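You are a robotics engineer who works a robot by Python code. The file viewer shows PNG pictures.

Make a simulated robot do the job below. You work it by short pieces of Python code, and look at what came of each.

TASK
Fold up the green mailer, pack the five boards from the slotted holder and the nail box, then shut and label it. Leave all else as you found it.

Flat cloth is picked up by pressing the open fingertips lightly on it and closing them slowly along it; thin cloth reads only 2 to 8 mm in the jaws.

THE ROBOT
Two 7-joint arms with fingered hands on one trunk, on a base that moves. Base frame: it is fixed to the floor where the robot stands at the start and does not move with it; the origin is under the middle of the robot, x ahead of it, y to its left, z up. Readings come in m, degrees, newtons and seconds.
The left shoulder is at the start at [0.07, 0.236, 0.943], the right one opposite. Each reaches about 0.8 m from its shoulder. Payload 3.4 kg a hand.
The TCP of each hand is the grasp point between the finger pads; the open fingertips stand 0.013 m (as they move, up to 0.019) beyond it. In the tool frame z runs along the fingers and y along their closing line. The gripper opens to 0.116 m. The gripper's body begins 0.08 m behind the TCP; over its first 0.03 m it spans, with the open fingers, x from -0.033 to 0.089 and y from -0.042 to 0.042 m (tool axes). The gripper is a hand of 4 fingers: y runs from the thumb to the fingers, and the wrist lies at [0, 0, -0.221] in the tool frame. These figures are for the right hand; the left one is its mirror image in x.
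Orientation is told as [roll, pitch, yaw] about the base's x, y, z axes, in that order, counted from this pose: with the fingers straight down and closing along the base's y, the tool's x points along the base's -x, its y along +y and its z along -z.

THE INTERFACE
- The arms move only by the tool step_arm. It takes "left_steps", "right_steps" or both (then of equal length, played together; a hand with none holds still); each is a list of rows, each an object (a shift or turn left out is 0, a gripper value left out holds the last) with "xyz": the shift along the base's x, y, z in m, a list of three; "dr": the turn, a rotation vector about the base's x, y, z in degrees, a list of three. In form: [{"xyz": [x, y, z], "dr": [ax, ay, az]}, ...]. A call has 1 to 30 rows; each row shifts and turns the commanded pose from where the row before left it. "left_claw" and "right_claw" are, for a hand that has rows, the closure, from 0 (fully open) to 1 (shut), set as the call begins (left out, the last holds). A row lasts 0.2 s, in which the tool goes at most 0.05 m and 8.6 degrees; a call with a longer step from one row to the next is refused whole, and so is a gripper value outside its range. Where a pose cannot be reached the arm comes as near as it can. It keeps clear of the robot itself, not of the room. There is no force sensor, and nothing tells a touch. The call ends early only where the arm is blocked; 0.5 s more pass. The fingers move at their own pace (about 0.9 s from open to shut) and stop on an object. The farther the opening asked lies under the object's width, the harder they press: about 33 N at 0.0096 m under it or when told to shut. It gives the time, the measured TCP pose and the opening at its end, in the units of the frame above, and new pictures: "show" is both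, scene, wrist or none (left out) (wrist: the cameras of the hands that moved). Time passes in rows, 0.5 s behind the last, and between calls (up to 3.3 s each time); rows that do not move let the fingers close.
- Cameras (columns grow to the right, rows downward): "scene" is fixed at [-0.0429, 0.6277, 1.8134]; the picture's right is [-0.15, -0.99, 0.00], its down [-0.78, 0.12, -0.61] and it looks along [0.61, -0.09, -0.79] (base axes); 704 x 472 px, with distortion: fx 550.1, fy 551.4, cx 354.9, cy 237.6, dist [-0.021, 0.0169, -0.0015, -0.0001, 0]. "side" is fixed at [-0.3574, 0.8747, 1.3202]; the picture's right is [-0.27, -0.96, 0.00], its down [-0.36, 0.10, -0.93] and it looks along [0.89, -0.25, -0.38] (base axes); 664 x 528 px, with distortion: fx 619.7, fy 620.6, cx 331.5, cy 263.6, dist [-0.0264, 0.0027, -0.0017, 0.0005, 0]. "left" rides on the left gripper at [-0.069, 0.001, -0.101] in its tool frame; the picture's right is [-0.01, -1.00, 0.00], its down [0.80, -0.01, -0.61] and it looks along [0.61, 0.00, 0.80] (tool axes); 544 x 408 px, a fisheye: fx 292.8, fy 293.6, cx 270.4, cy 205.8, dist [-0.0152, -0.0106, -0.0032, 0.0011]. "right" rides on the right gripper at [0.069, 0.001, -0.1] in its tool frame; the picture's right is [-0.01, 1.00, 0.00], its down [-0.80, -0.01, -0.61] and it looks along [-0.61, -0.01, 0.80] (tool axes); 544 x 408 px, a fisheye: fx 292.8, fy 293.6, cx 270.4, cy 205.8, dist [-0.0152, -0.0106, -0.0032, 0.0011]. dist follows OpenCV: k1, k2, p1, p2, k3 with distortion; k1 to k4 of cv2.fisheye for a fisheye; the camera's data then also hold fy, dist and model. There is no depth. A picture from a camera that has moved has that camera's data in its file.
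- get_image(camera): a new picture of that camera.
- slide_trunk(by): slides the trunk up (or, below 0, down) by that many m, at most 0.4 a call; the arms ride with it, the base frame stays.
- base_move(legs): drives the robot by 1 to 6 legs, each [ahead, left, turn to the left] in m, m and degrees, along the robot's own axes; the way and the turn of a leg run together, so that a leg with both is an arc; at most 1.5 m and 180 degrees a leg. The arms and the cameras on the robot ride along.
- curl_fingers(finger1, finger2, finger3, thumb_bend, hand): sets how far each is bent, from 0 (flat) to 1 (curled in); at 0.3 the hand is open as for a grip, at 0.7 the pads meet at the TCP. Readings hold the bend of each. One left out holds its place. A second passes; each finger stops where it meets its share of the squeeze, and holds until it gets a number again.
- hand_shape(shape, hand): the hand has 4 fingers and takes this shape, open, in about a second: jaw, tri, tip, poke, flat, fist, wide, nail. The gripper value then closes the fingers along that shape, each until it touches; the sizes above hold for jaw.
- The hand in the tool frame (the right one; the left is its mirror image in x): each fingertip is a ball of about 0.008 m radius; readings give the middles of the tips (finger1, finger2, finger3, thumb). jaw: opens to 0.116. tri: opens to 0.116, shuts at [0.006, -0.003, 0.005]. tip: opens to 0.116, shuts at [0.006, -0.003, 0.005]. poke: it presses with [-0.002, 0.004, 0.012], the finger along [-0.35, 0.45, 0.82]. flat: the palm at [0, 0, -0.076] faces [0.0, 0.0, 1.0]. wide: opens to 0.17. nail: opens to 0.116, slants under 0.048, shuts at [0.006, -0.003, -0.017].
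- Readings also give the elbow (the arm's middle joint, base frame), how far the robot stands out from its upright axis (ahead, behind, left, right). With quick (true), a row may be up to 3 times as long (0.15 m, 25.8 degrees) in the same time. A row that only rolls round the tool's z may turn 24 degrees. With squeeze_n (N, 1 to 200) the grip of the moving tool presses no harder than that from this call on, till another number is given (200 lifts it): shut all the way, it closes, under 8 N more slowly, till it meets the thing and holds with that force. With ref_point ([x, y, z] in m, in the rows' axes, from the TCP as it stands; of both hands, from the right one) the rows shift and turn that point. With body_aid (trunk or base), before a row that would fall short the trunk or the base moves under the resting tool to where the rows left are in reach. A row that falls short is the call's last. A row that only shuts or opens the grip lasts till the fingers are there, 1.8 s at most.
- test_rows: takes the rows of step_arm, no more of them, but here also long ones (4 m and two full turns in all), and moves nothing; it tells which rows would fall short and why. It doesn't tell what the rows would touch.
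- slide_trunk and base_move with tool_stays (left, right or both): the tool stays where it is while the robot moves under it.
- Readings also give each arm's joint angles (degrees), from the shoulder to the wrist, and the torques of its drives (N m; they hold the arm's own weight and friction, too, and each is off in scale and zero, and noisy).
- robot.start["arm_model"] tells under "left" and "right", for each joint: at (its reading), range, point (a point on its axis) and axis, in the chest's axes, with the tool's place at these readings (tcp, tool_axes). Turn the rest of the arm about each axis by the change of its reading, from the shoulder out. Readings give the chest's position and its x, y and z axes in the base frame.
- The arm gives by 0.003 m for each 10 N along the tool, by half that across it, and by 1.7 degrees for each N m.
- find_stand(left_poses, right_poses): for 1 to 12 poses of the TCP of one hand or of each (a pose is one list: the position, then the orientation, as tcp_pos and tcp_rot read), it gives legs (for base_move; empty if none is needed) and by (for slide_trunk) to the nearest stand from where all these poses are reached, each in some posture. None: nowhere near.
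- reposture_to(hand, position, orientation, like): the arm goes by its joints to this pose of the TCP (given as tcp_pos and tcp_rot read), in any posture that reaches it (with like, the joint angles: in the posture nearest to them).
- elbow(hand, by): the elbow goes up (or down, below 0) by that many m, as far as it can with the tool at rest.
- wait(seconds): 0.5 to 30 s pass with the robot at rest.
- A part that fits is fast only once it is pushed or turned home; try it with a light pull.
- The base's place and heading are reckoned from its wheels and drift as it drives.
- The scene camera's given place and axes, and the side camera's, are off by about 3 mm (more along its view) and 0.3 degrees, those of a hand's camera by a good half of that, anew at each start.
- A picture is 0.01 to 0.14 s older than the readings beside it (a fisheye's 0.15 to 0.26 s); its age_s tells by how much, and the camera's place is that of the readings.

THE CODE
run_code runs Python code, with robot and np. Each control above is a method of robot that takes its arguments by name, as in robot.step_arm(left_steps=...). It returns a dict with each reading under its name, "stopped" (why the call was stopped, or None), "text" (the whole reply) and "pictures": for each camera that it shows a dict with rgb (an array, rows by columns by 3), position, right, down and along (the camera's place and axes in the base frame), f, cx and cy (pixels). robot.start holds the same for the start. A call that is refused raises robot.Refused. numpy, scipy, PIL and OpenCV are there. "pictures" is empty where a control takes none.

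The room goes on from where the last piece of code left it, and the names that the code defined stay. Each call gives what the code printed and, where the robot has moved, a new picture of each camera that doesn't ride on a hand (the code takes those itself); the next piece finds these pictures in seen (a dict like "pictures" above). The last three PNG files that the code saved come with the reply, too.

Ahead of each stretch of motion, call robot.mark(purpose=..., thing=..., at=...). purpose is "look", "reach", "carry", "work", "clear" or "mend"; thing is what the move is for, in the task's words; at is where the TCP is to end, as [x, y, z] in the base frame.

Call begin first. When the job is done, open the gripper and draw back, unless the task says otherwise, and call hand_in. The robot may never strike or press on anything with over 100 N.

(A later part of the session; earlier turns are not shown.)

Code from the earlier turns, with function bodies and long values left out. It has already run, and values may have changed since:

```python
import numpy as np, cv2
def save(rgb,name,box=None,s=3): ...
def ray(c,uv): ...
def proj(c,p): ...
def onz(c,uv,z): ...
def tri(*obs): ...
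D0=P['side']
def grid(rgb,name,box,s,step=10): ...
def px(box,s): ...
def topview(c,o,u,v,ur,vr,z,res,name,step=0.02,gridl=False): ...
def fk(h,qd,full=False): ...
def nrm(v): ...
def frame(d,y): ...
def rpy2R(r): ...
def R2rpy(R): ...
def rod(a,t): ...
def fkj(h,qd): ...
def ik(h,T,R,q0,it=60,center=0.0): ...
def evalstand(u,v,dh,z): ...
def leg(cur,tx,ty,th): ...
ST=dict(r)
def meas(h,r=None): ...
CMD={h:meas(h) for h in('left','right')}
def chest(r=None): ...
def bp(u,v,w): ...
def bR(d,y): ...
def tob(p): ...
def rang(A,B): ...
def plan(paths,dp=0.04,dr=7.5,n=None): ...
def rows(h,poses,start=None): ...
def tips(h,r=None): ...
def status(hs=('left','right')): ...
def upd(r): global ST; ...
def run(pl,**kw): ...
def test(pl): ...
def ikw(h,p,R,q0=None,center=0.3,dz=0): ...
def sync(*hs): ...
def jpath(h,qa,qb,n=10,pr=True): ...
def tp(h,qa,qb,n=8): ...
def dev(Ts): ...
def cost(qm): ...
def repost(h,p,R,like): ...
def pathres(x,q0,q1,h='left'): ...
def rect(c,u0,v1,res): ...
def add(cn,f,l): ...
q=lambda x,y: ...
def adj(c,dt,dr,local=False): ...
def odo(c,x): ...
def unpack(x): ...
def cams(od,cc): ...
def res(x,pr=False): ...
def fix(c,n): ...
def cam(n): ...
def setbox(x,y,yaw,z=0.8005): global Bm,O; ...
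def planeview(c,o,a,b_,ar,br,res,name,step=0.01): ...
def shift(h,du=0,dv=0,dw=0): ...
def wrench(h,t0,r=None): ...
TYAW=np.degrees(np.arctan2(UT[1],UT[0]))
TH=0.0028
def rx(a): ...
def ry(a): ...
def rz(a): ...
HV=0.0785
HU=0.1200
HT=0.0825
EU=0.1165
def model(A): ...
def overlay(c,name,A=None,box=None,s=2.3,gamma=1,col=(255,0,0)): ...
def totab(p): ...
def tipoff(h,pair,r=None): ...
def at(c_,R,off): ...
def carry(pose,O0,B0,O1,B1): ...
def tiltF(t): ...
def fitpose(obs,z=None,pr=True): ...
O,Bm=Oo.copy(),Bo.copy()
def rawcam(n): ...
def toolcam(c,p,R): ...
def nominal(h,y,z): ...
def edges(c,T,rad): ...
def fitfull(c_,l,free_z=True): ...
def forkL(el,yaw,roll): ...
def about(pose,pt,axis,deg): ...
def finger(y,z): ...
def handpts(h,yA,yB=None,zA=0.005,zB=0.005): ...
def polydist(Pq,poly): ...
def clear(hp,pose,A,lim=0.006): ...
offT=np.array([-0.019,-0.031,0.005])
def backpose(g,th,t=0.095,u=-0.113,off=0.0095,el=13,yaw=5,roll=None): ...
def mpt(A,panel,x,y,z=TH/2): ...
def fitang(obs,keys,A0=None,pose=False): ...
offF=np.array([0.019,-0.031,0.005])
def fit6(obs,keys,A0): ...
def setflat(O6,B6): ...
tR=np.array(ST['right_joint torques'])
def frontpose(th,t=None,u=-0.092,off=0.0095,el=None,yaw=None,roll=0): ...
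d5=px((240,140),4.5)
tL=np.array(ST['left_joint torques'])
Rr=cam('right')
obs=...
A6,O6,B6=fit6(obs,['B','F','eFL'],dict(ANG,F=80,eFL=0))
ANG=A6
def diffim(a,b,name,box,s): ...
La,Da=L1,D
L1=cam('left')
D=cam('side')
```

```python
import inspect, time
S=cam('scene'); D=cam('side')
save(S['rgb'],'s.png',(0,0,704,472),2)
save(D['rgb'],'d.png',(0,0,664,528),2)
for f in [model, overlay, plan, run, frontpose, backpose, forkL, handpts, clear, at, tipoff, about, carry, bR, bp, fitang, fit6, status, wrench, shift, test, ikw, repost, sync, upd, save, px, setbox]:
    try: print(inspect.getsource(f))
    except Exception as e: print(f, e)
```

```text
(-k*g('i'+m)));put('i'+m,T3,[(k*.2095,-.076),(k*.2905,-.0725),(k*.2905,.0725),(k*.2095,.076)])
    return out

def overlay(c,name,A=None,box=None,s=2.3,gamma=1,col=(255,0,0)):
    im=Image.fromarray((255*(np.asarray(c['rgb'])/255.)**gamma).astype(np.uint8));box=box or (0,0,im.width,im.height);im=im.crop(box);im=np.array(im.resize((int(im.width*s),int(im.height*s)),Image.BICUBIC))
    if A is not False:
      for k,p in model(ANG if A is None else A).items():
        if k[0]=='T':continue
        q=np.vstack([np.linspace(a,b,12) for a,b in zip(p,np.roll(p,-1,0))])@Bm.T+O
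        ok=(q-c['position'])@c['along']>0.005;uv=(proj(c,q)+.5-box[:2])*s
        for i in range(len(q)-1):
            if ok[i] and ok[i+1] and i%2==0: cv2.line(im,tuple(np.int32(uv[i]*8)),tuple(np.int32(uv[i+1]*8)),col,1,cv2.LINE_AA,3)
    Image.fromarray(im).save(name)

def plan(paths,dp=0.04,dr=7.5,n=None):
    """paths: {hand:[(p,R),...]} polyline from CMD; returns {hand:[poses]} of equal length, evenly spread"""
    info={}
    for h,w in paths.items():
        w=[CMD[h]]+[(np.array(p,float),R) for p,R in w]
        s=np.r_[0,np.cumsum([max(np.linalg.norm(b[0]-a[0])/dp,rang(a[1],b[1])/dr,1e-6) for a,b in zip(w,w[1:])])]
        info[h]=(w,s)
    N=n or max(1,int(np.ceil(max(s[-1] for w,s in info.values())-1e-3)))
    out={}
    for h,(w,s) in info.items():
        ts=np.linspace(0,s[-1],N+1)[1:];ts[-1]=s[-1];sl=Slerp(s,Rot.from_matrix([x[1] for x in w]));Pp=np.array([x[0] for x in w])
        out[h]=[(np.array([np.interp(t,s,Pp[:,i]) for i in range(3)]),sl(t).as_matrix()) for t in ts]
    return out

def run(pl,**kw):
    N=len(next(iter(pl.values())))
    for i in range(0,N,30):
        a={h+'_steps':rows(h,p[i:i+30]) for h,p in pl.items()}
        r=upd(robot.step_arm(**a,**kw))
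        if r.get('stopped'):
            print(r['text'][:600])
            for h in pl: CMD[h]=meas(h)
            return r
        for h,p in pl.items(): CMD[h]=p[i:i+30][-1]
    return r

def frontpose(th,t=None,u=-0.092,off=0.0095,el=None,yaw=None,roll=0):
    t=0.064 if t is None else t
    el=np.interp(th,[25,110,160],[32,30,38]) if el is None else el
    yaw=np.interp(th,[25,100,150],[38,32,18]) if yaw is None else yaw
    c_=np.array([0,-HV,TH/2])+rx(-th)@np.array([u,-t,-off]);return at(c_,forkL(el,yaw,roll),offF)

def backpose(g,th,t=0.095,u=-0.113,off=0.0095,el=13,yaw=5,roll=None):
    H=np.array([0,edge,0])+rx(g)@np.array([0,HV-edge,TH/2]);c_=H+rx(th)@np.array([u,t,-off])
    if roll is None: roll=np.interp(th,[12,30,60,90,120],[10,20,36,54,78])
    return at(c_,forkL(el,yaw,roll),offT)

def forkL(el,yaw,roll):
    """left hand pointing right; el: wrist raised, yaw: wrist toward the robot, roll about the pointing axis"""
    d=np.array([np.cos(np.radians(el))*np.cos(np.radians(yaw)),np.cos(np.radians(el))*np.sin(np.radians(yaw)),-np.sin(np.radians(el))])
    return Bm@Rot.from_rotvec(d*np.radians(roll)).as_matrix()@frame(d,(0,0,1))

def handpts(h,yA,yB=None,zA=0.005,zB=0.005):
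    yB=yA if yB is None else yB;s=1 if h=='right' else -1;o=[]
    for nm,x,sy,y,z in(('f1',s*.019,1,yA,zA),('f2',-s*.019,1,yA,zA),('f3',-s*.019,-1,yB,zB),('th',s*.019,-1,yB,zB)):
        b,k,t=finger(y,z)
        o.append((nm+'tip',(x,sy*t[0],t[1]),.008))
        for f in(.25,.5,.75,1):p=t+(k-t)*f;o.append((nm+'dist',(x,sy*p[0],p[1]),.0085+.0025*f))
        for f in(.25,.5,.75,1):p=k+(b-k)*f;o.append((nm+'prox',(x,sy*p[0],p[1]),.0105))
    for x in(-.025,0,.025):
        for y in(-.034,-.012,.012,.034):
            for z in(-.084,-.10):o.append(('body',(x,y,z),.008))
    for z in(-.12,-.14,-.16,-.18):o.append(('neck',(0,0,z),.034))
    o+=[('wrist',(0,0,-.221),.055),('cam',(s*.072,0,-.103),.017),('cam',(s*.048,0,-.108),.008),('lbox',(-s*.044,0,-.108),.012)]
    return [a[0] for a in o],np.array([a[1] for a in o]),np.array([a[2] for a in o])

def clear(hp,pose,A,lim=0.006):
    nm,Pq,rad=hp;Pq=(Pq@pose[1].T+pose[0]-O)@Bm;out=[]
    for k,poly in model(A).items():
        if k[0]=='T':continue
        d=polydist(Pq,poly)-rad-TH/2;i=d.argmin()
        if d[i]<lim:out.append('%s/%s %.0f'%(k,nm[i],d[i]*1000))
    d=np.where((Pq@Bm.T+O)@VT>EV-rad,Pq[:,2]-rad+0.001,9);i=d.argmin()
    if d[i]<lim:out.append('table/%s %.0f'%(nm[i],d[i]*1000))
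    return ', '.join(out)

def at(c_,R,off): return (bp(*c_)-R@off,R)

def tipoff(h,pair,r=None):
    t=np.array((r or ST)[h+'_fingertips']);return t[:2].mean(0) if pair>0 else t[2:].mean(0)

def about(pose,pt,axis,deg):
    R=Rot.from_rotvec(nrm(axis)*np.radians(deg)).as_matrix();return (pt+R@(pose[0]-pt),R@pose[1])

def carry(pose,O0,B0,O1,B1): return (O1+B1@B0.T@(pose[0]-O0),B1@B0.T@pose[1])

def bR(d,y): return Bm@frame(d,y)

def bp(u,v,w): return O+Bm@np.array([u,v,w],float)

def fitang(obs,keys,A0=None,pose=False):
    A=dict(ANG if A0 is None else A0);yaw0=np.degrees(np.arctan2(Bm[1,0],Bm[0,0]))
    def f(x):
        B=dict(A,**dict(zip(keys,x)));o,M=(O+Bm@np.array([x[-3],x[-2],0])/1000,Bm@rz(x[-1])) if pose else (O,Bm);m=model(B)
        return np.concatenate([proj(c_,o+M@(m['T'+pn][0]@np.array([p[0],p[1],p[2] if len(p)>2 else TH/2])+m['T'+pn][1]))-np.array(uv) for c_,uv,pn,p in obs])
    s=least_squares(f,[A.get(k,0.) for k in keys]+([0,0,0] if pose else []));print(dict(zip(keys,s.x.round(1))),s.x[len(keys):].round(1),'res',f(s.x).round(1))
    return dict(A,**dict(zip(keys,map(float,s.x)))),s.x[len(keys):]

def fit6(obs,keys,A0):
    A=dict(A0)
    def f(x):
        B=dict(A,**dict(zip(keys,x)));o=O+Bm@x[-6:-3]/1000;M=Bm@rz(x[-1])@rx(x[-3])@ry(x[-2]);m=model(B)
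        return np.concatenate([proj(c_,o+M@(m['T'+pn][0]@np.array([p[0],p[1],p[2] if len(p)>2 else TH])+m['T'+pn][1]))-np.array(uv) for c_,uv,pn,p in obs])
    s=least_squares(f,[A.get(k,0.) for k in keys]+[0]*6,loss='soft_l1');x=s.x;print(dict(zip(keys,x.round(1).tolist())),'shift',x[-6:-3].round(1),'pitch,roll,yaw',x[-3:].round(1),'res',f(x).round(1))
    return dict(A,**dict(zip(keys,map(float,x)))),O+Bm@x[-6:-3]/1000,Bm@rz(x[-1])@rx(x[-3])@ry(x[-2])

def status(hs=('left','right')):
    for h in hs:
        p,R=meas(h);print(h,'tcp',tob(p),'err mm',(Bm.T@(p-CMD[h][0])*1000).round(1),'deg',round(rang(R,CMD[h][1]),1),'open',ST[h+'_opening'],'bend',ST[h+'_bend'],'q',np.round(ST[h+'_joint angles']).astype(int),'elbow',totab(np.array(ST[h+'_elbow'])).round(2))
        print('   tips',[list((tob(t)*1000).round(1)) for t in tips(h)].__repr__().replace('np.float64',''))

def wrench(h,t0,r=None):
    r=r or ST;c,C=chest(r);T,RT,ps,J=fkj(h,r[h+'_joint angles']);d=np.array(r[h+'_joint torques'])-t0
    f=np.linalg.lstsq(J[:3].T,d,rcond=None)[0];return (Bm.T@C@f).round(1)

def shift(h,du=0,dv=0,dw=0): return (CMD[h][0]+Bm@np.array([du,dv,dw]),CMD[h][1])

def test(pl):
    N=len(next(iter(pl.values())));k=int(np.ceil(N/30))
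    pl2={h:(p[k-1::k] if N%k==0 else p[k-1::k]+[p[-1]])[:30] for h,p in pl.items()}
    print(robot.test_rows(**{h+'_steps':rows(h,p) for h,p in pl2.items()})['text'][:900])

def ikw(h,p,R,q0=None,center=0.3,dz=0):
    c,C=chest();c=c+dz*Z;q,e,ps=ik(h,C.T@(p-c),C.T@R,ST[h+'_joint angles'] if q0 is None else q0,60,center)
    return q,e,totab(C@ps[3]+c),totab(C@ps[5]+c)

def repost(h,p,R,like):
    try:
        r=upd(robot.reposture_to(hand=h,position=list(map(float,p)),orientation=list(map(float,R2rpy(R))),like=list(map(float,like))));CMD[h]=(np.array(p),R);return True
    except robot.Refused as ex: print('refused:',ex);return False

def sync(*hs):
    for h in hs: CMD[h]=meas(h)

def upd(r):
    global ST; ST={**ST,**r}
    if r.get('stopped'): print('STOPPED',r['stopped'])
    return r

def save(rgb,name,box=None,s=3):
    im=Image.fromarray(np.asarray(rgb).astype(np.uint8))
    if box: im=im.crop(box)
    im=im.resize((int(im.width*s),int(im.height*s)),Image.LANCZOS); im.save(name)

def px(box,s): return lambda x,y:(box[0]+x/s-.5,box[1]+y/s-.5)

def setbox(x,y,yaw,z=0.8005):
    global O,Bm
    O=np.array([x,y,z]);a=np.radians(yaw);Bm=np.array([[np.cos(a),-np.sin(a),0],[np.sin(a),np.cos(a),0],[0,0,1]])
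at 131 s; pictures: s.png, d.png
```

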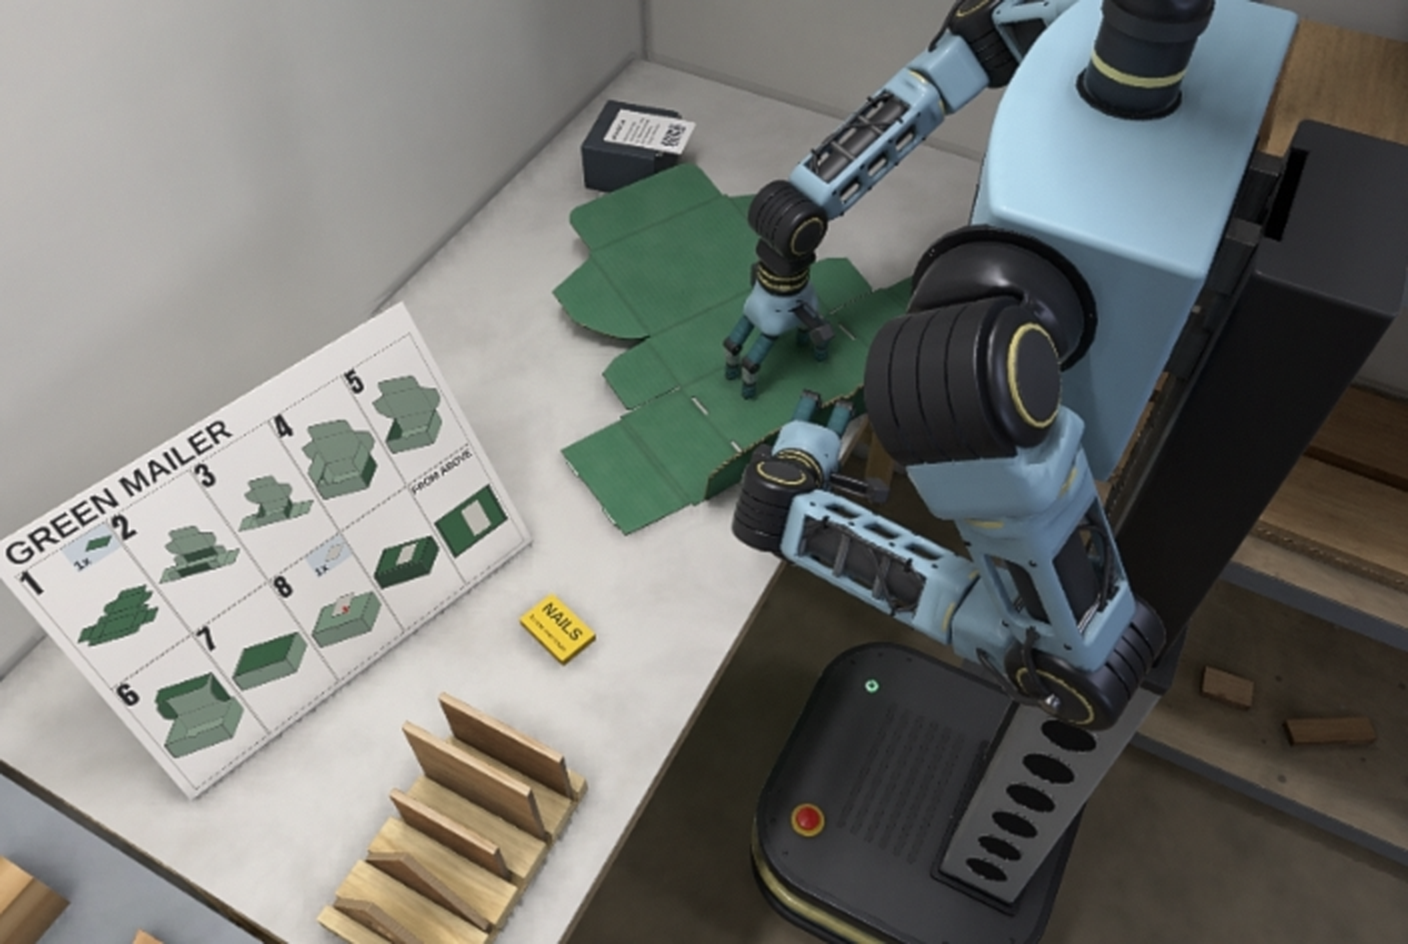

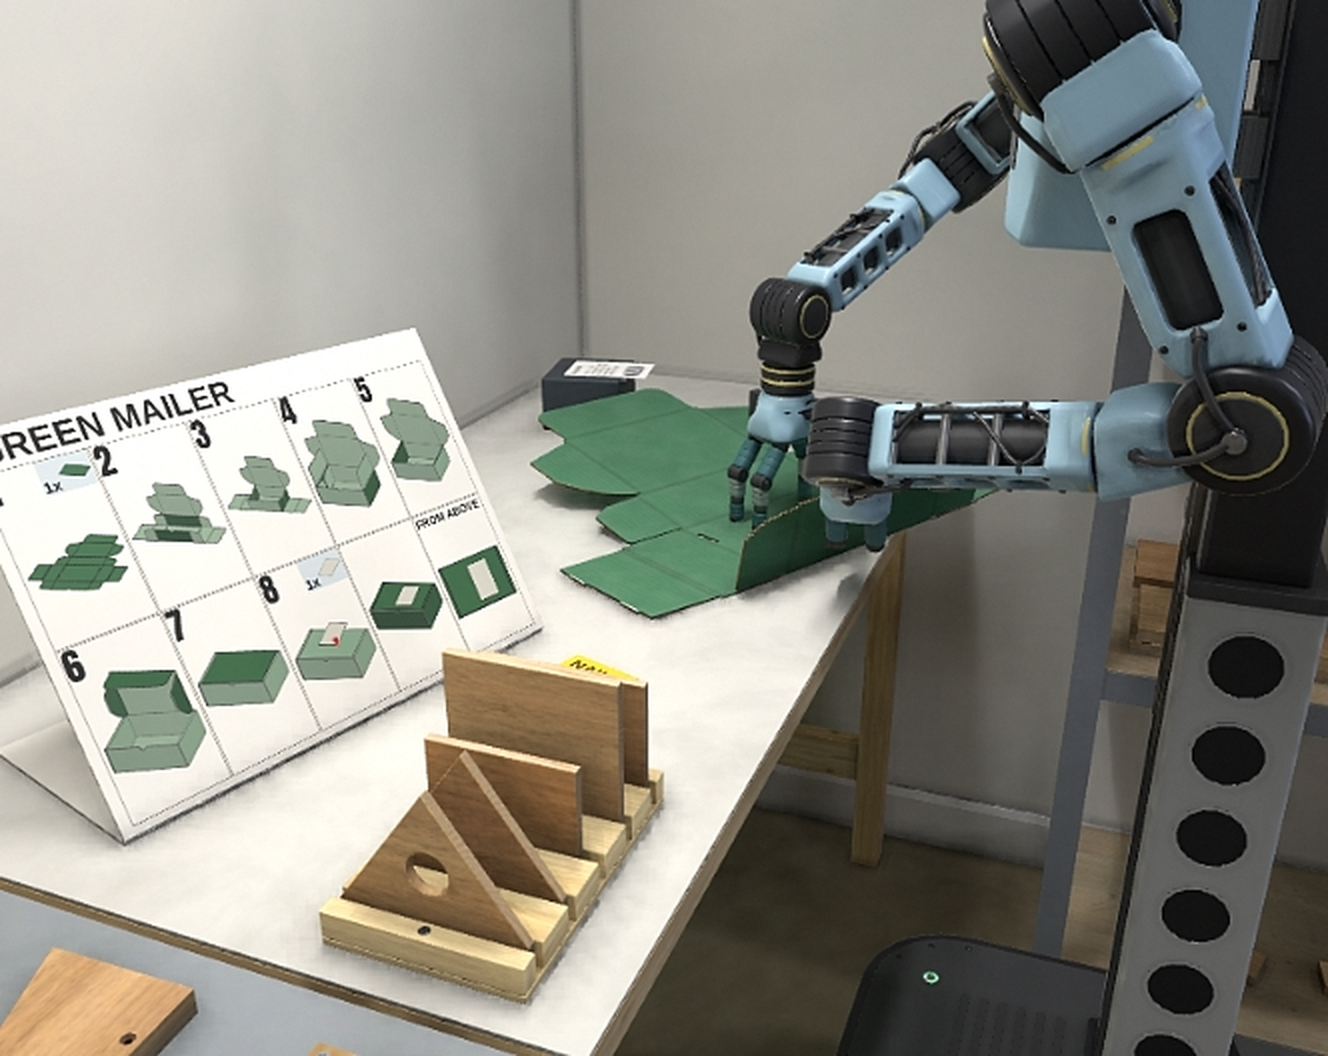

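```python
print(ANG, HV,HU,HT,EU,TH, offF, offT)
status()
L=cam('left');R_=cam('right')
overlay(L,'l.png');overlay(R_,'r.png')
save(D0['rgb'],'sheet.png',(0,160,290,430),5)
print({h:[(j['range']) for j in robot.start['arm_model'][h]['joints']] if 'joints' in robot.start['arm_model'][h] else robot.start['arm_model'][h] for h in ('left','right')})
```

```text
{'F': 76.04320836493855, 'B': 12.632492517807663, 'eFL': -2.149710570873262, 'lid': -4.122268579745964, 'eFR': 1.2617588377849085} 0.0785 0.12 0.0825 0.1165 0.0028 [ 0.019 -0.031  0.005] [-0.019 -0.031  0.005]
left tcp [-0.0705 -0.1362  0.0891] err mm [0.5 0.  2.2] deg 0.2 open 0.0461 bend [0.54, 0.54, 0.53, 0.54] q [-36  -2 -14 115  50 -69 -89] elbow [0.07 0.41 1.08]
   tips [[(-43.3), (-140.0), (112.1)], [(-64.9), (-108.6), (112.6)], [(-91.8), (-128.0), (59.4)], [(-70.7), (-157.9), (58.9)]]
right tcp [-0.0014  0.0399  0.0143] err mm [0.  0.7 7.8] deg 0.4 open 0.0973 bend [0.37, 0.38, 0.37, 0.36] q [ 47  46 -92 101  52 -66   2] elbow [0.7  0.71 1.18]
   tips [[(-56.6), (21.0), (9.3)], [(-55.2), (59.0), (9.5)], [(54.2), (60.0), (8.6)], [(54.3), (22.8), (8.4)]]
{'left': {'at': [126.65, 5.33, 49.88, 112.97, 41.61, 101.88, 132.79], 'range': [[-66.0, 170.0], [-23.0, 147.0], [-147.0, 147.0], [2.0, 144.0], [-164.0, 164.0], [-115.0, 115.0], [-172.0, 172.0]], 'point': [[0.0679, 0.168, 0.0005], [0.0679, 0.2349, 0.0005], [0.1333, 0.2424, 0.0495], [0.2733, 0.2819, 0.1772], [0.2196, 0.3573, 0.2181], [0.0712, 0.4945, 0.2603], [0.0714, 0.4946, 0.2053]], 'axis': [[0.0, -1.0, -0.0013], [-0.5988, -0.001, 0.8009], [-0.7975, -0.0921, -0.5963], [-0.4099, -0.6425, 0.6474], [0.7189, -0.6645, -0.2043], [-0.6793, -0.7338, -0.0036], [-0.0036, -0.0015, 1.0]], 'slides': [False, False, False, False, False, False, False], 'tcp': [0.072, 0.4948,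 0.0389], 'tool_axes': [[-1.0, 0.0, -0.0036], [0.0, 1.0, 0.0015], [0.0036, 0.0015, -1.0]]}, 'right': {'at': [103.27, 1.22, -67.86, 70.76, 95.86, -115.21, -16.58], 'range': [[-66.0, 170.0], [-23.0, 147.0], [-147.0, 147.0], [2.0, 144.0], [-164.0, 164.0], [-115.0, 115.0], [-172.0, 172.0]], 'point': [[0.0679, -0.1704, 0.0], [0.0679, -0.2373, -0.0001], [0.1477, -0.2391, 0.0189], [0.3319, -0.2167, 0.074], [0.3838, -0.1418, 0.1183], [0.4366, 0.0371, 0.2066], [0.4369, 0.0371, 0.1516]], 'axis': [[0.0, -1.0, -0.0013], [0.2318, 0.0013, -0.9728], [0.9726, -0.0215, 0.2317], [-0.2225, -0.378, 0.8987], [0.2561, 0.8667, 0.428], [0.9585, -0.2851, 0.0038], [0.0042, 0.0011, -1.0]], 'slides': [False, False, False, False, False, False, False], 'tcp': [0.4376, 0.0373, -0.0148], 'tool_axes': [[-1.0, -0.0003, -0.0042], [-0.0003, 1.0, 0.0011], [0.0042, 0.0011, -1.0]]}}
at 131 s; pictures: l.png, r.png, sheet.png
```

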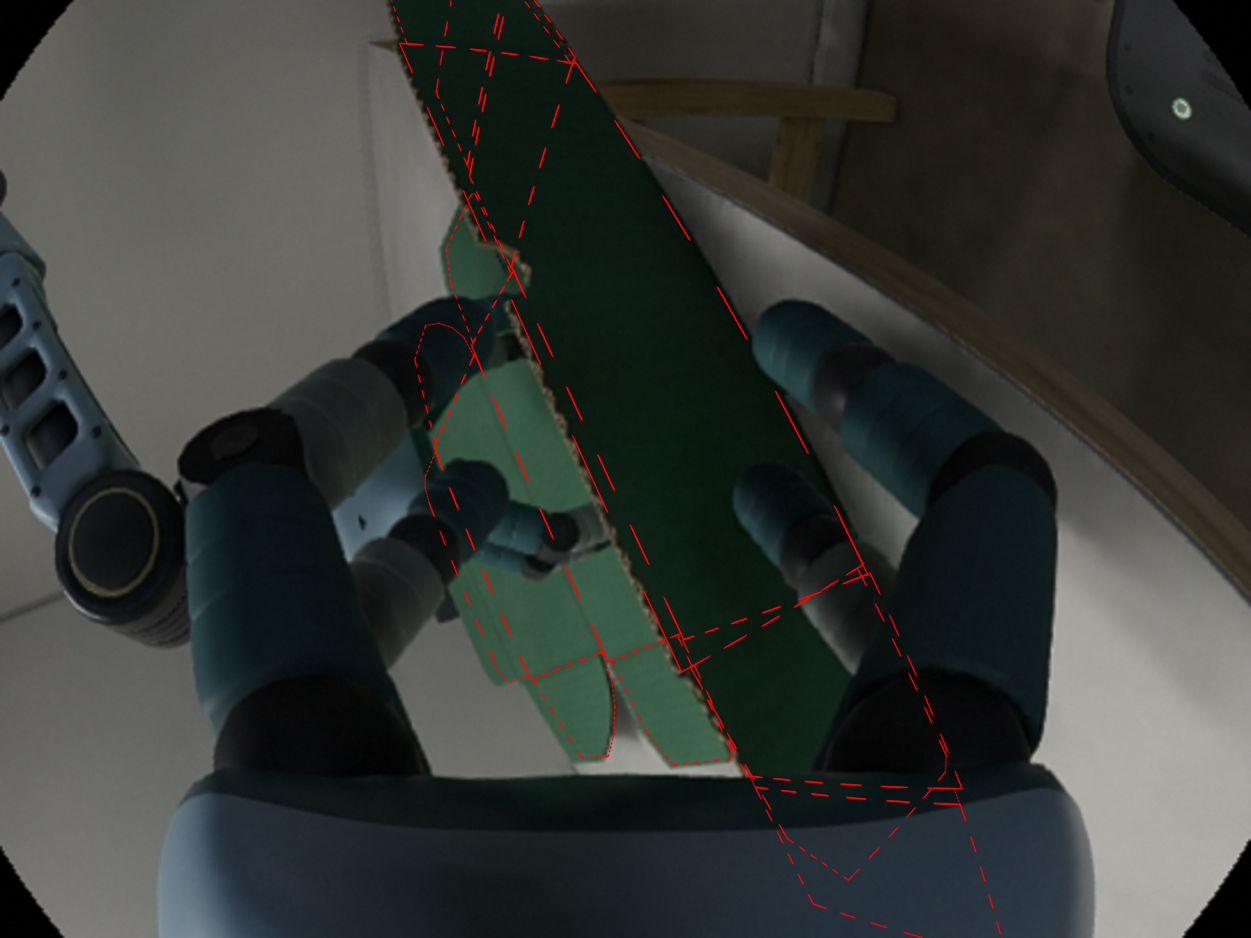

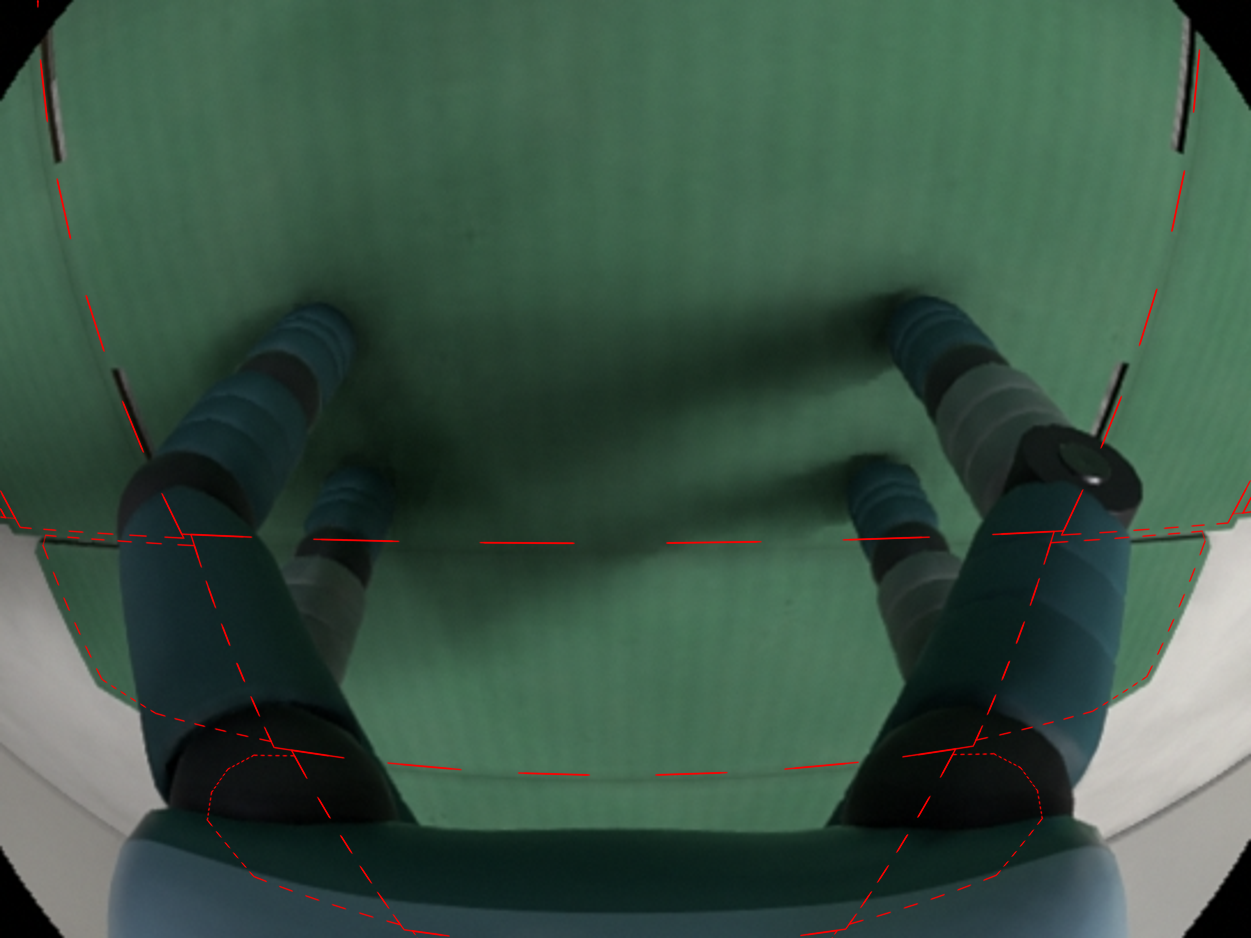

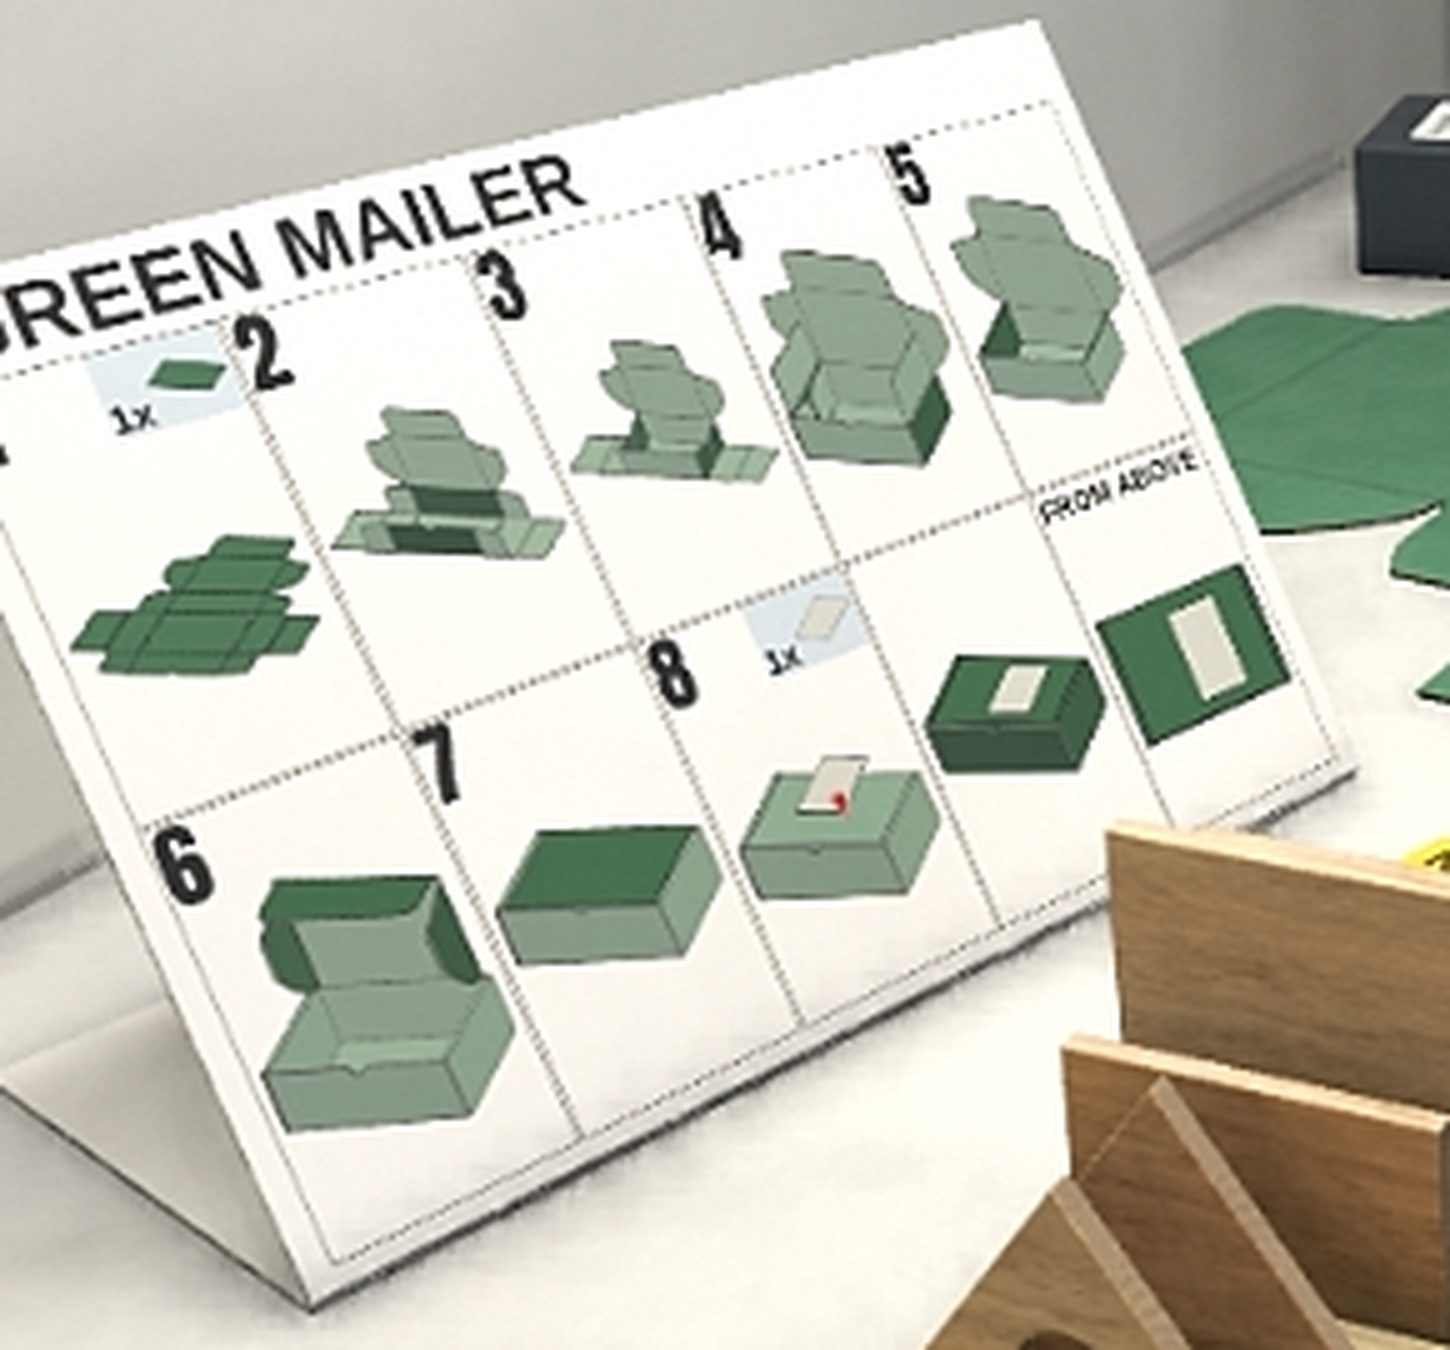

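```python
hpL=handpts('left',0.031);hpR=handpts('right',0.056)
for th in (76,90,105,120,130,136):
    P=frontpose(th,t=0.068);A=dict(ANG,F=th)
    pl_=hpL[1]@P[1].T+P[0];pr_=hpR[1]@meas('right')[1].T+meas('right')[0]
    dd=np.linalg.norm(pl_[:,None]-pr_[None],axis=2)-hpL[2][:,None]-hpR[2][None]
    print(th,tob(P[0]),'L:',clear(hpL,P,A),'| R:',clear(hpR,meas('right'),A),'| hands',round(dd.min()*1000))
print(wrench('left',tL),wrench('right',tR))
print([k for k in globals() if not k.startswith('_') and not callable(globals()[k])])
```

```text
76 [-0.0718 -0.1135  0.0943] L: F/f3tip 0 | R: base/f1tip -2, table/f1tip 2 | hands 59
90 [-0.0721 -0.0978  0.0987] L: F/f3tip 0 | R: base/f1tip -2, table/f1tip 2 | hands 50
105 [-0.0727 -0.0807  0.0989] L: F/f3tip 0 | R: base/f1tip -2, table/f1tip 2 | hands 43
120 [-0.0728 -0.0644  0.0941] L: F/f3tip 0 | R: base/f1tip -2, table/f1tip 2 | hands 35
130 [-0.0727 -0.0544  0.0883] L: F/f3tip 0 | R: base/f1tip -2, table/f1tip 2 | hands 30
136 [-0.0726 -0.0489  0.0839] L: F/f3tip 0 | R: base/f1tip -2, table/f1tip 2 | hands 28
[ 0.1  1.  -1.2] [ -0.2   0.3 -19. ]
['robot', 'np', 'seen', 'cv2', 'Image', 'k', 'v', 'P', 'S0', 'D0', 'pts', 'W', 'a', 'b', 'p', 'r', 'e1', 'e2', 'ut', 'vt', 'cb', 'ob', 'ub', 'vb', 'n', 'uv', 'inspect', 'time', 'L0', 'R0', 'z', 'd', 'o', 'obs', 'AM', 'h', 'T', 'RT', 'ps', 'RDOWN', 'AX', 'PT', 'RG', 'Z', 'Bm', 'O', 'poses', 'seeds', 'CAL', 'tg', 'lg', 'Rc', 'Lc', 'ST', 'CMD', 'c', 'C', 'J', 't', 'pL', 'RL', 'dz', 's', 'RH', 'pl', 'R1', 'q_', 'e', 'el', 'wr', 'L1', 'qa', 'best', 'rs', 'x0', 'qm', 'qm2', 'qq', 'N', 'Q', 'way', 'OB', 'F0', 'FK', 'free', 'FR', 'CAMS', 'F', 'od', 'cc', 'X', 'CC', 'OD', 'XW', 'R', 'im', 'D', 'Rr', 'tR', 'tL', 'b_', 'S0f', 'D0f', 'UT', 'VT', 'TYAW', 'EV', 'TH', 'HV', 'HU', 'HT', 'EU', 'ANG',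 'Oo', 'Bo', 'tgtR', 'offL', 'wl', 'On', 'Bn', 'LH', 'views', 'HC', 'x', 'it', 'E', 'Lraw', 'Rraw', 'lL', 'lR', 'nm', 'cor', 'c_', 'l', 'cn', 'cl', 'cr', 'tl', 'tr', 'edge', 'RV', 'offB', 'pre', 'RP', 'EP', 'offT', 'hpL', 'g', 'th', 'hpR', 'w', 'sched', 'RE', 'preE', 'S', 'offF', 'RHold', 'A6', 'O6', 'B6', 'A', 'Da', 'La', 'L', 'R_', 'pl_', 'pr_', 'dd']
at 131 s; pictures: none, as the robot has not moved
```

```python
way=[frontpose(th,t=0.068) for th in (76,90,105,120,130,135)]
robot.mark(purpose='work',thing='front wall of the green mailer',at=list(map(float,way[-1][0])))
r=run(plan({'left':way},dp=0.018))
status();print(wrench('left',tL),wrench('right',tR))
L=cam('left');overlay(L,'l.png',dict(ANG,F=135),gamma=.7)
for i in range(4):
    upd(robot.wait(seconds=30));print(ST['time'] if 'time' in ST else '',wrench('left',tL),(Bm.T@(meas('left')[0]-CMD['left'][0])*1000).round(1))
L2=cam('left');overlay(L2,'l2.png',dict(ANG,F=135),gamma=.7)
```

```text
left tcp [-0.0713 -0.05    0.0879] err mm [ 1.3 -0.3  3.2] deg 0.2 open 0.0456 bend [0.54, 0.54, 0.56, 0.54] q [-10  -5 -19  96  48 -79 -85] elbow [0.08 0.53 1.05]
   tips [[(-44.6), (-59.2), (109.9)], [(-58.8), (-23.8), (110.3)], [(-90.1), (-37.1), (61.4)], [(-77.7), (-71.8), (58.4)]]
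right tcp [-0.0014  0.0399  0.0143] err mm [0.  0.7 7.8] deg 0.4 open 0.0974 bend [0.37, 0.38, 0.37, 0.36] q [ 47  46 -92 101  52 -66   2] elbow [0.7  0.71 1.18]
   tips [[(-58.0), (20.8), (9.3)], [(-55.2), (59.0), (9.5)], [(54.2), (60.0), (8.6)], [(54.3), (22.8), (8.4)]]
[-1.6 10.9 -1.8] [ -1.    0.3 -20.2]
162.4 [-0.  10.4 -3.2] [0.3 1.5 2.4]
192.4 [-0.8  9.7 -2.4] [0.4 1.6 2.4]
222.4 [ 0.2 11.7 -4. ] [0.5 1.7 2.4]
252.4 [-0.1 11.1 -3.2] [0.5 1.7 2.2]
at 252 s; pictures: scene, side, l.png, l2.png
```

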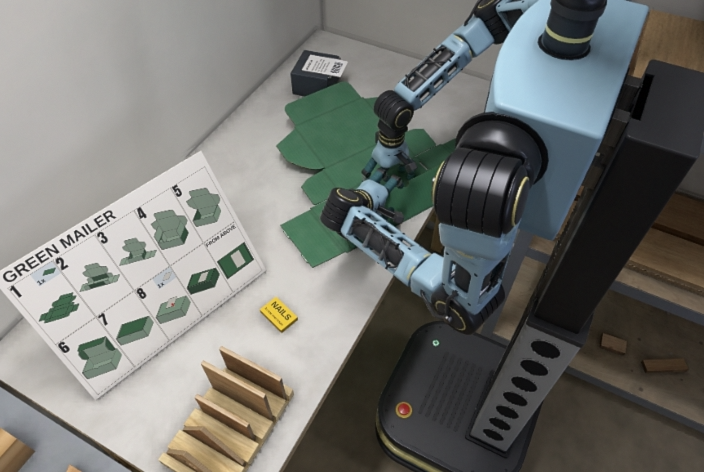

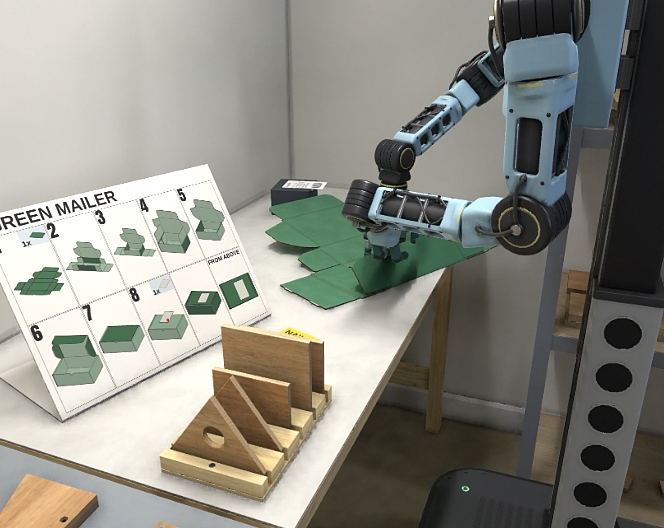

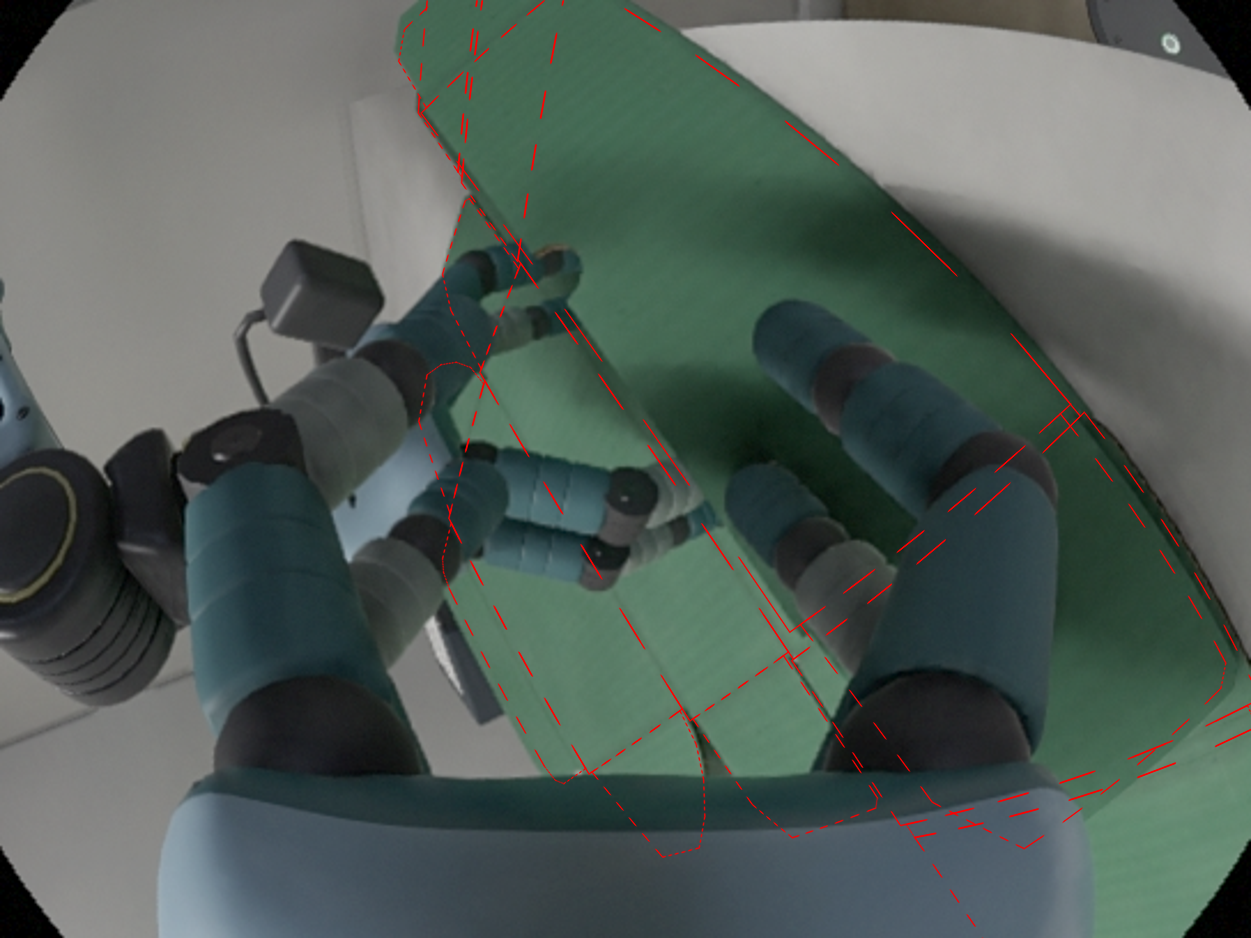

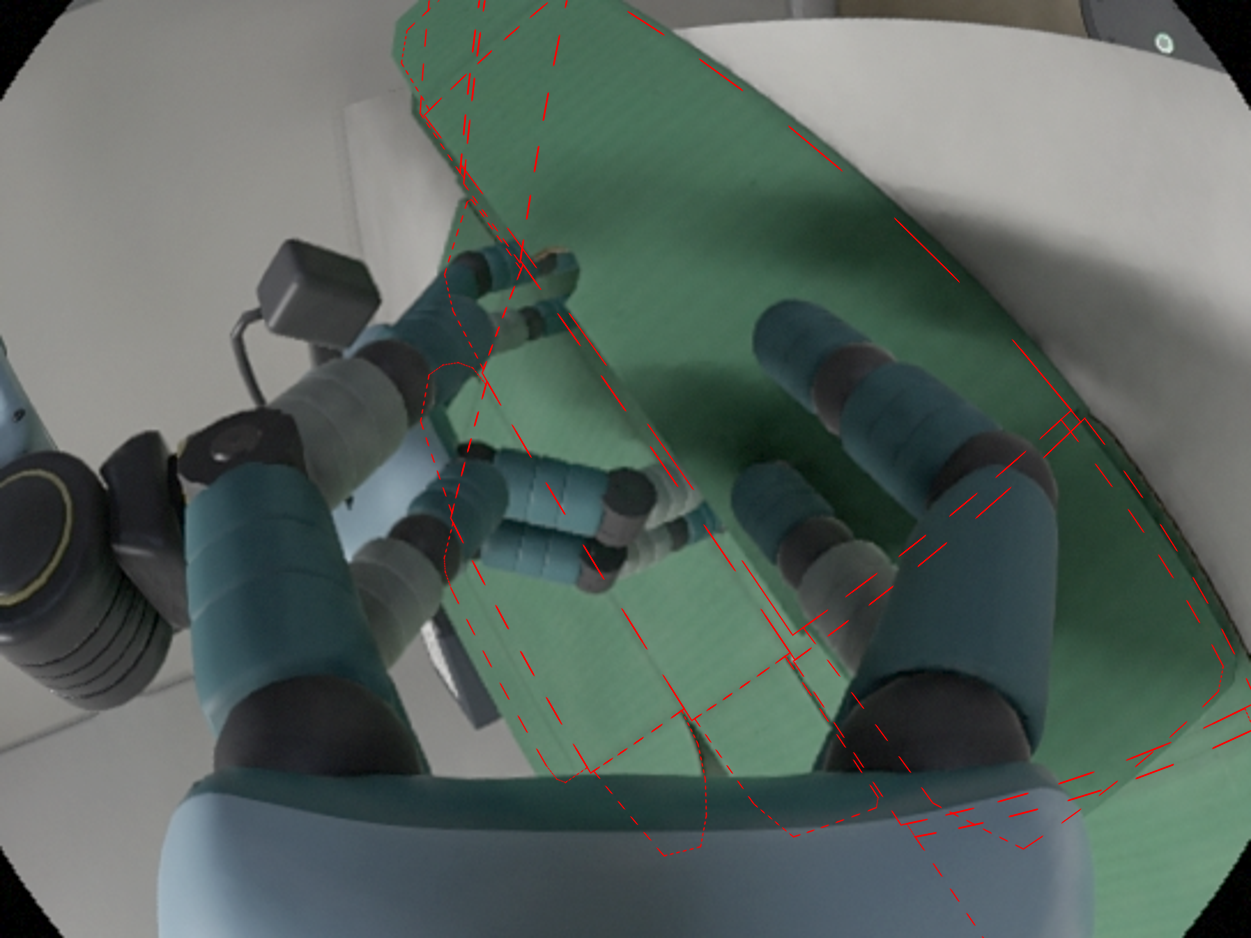

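```python
way=[frontpose(th,t=0.068) for th in (120,105,90)]+[frontpose(78,t=0.072,off=0.018)]
robot.mark(purpose='clear',thing='front wall of the green mailer',at=list(map(float,way[-1][0])))
r=run(plan({'left':way},dp=0.022))
status()
L=cam('left');overlay(L,'l.png',dict(ANG,F=85),gamma=.7)
D=cam('side');overlay(D,'d.png',dict(ANG,F=85),box=(260,170,520,330),s=5)
```

```text
left tcp [-0.0705 -0.1195  0.0987] err mm [1.3 1.  1.4] deg 0.3 open 0.0463 bend [0.54, 0.54, 0.53, 0.54] q [-32  -2 -15 114  50 -71 -87] elbow [0.07 0.43 1.08]
   tips [[(-43.5), (-124.1), (121.8)], [(-64.5), (-92.2), (122.4)], [(-91.2), (-109.5), (68.6)], [(-71.2), (-141.0), (68.3)]]
right tcp [-0.0013  0.0407  0.0143] err mm [0.1 1.5 7.8] deg 0.3 open 0.0985 bend [0.36, 0.36, 0.37, 0.36] q [ 47  46 -92 101  52 -66   2] elbow [0.7  0.71 1.18]
   tips [[(-57.6), (21.0), (8.9)], [(-59.1), (59.4), (8.9)], [(55.1), (60.1), (9.5)], [(56.2), (23.2), (9.3)]]
at 254 s; pictures: scene, side, l.png, d.png
```

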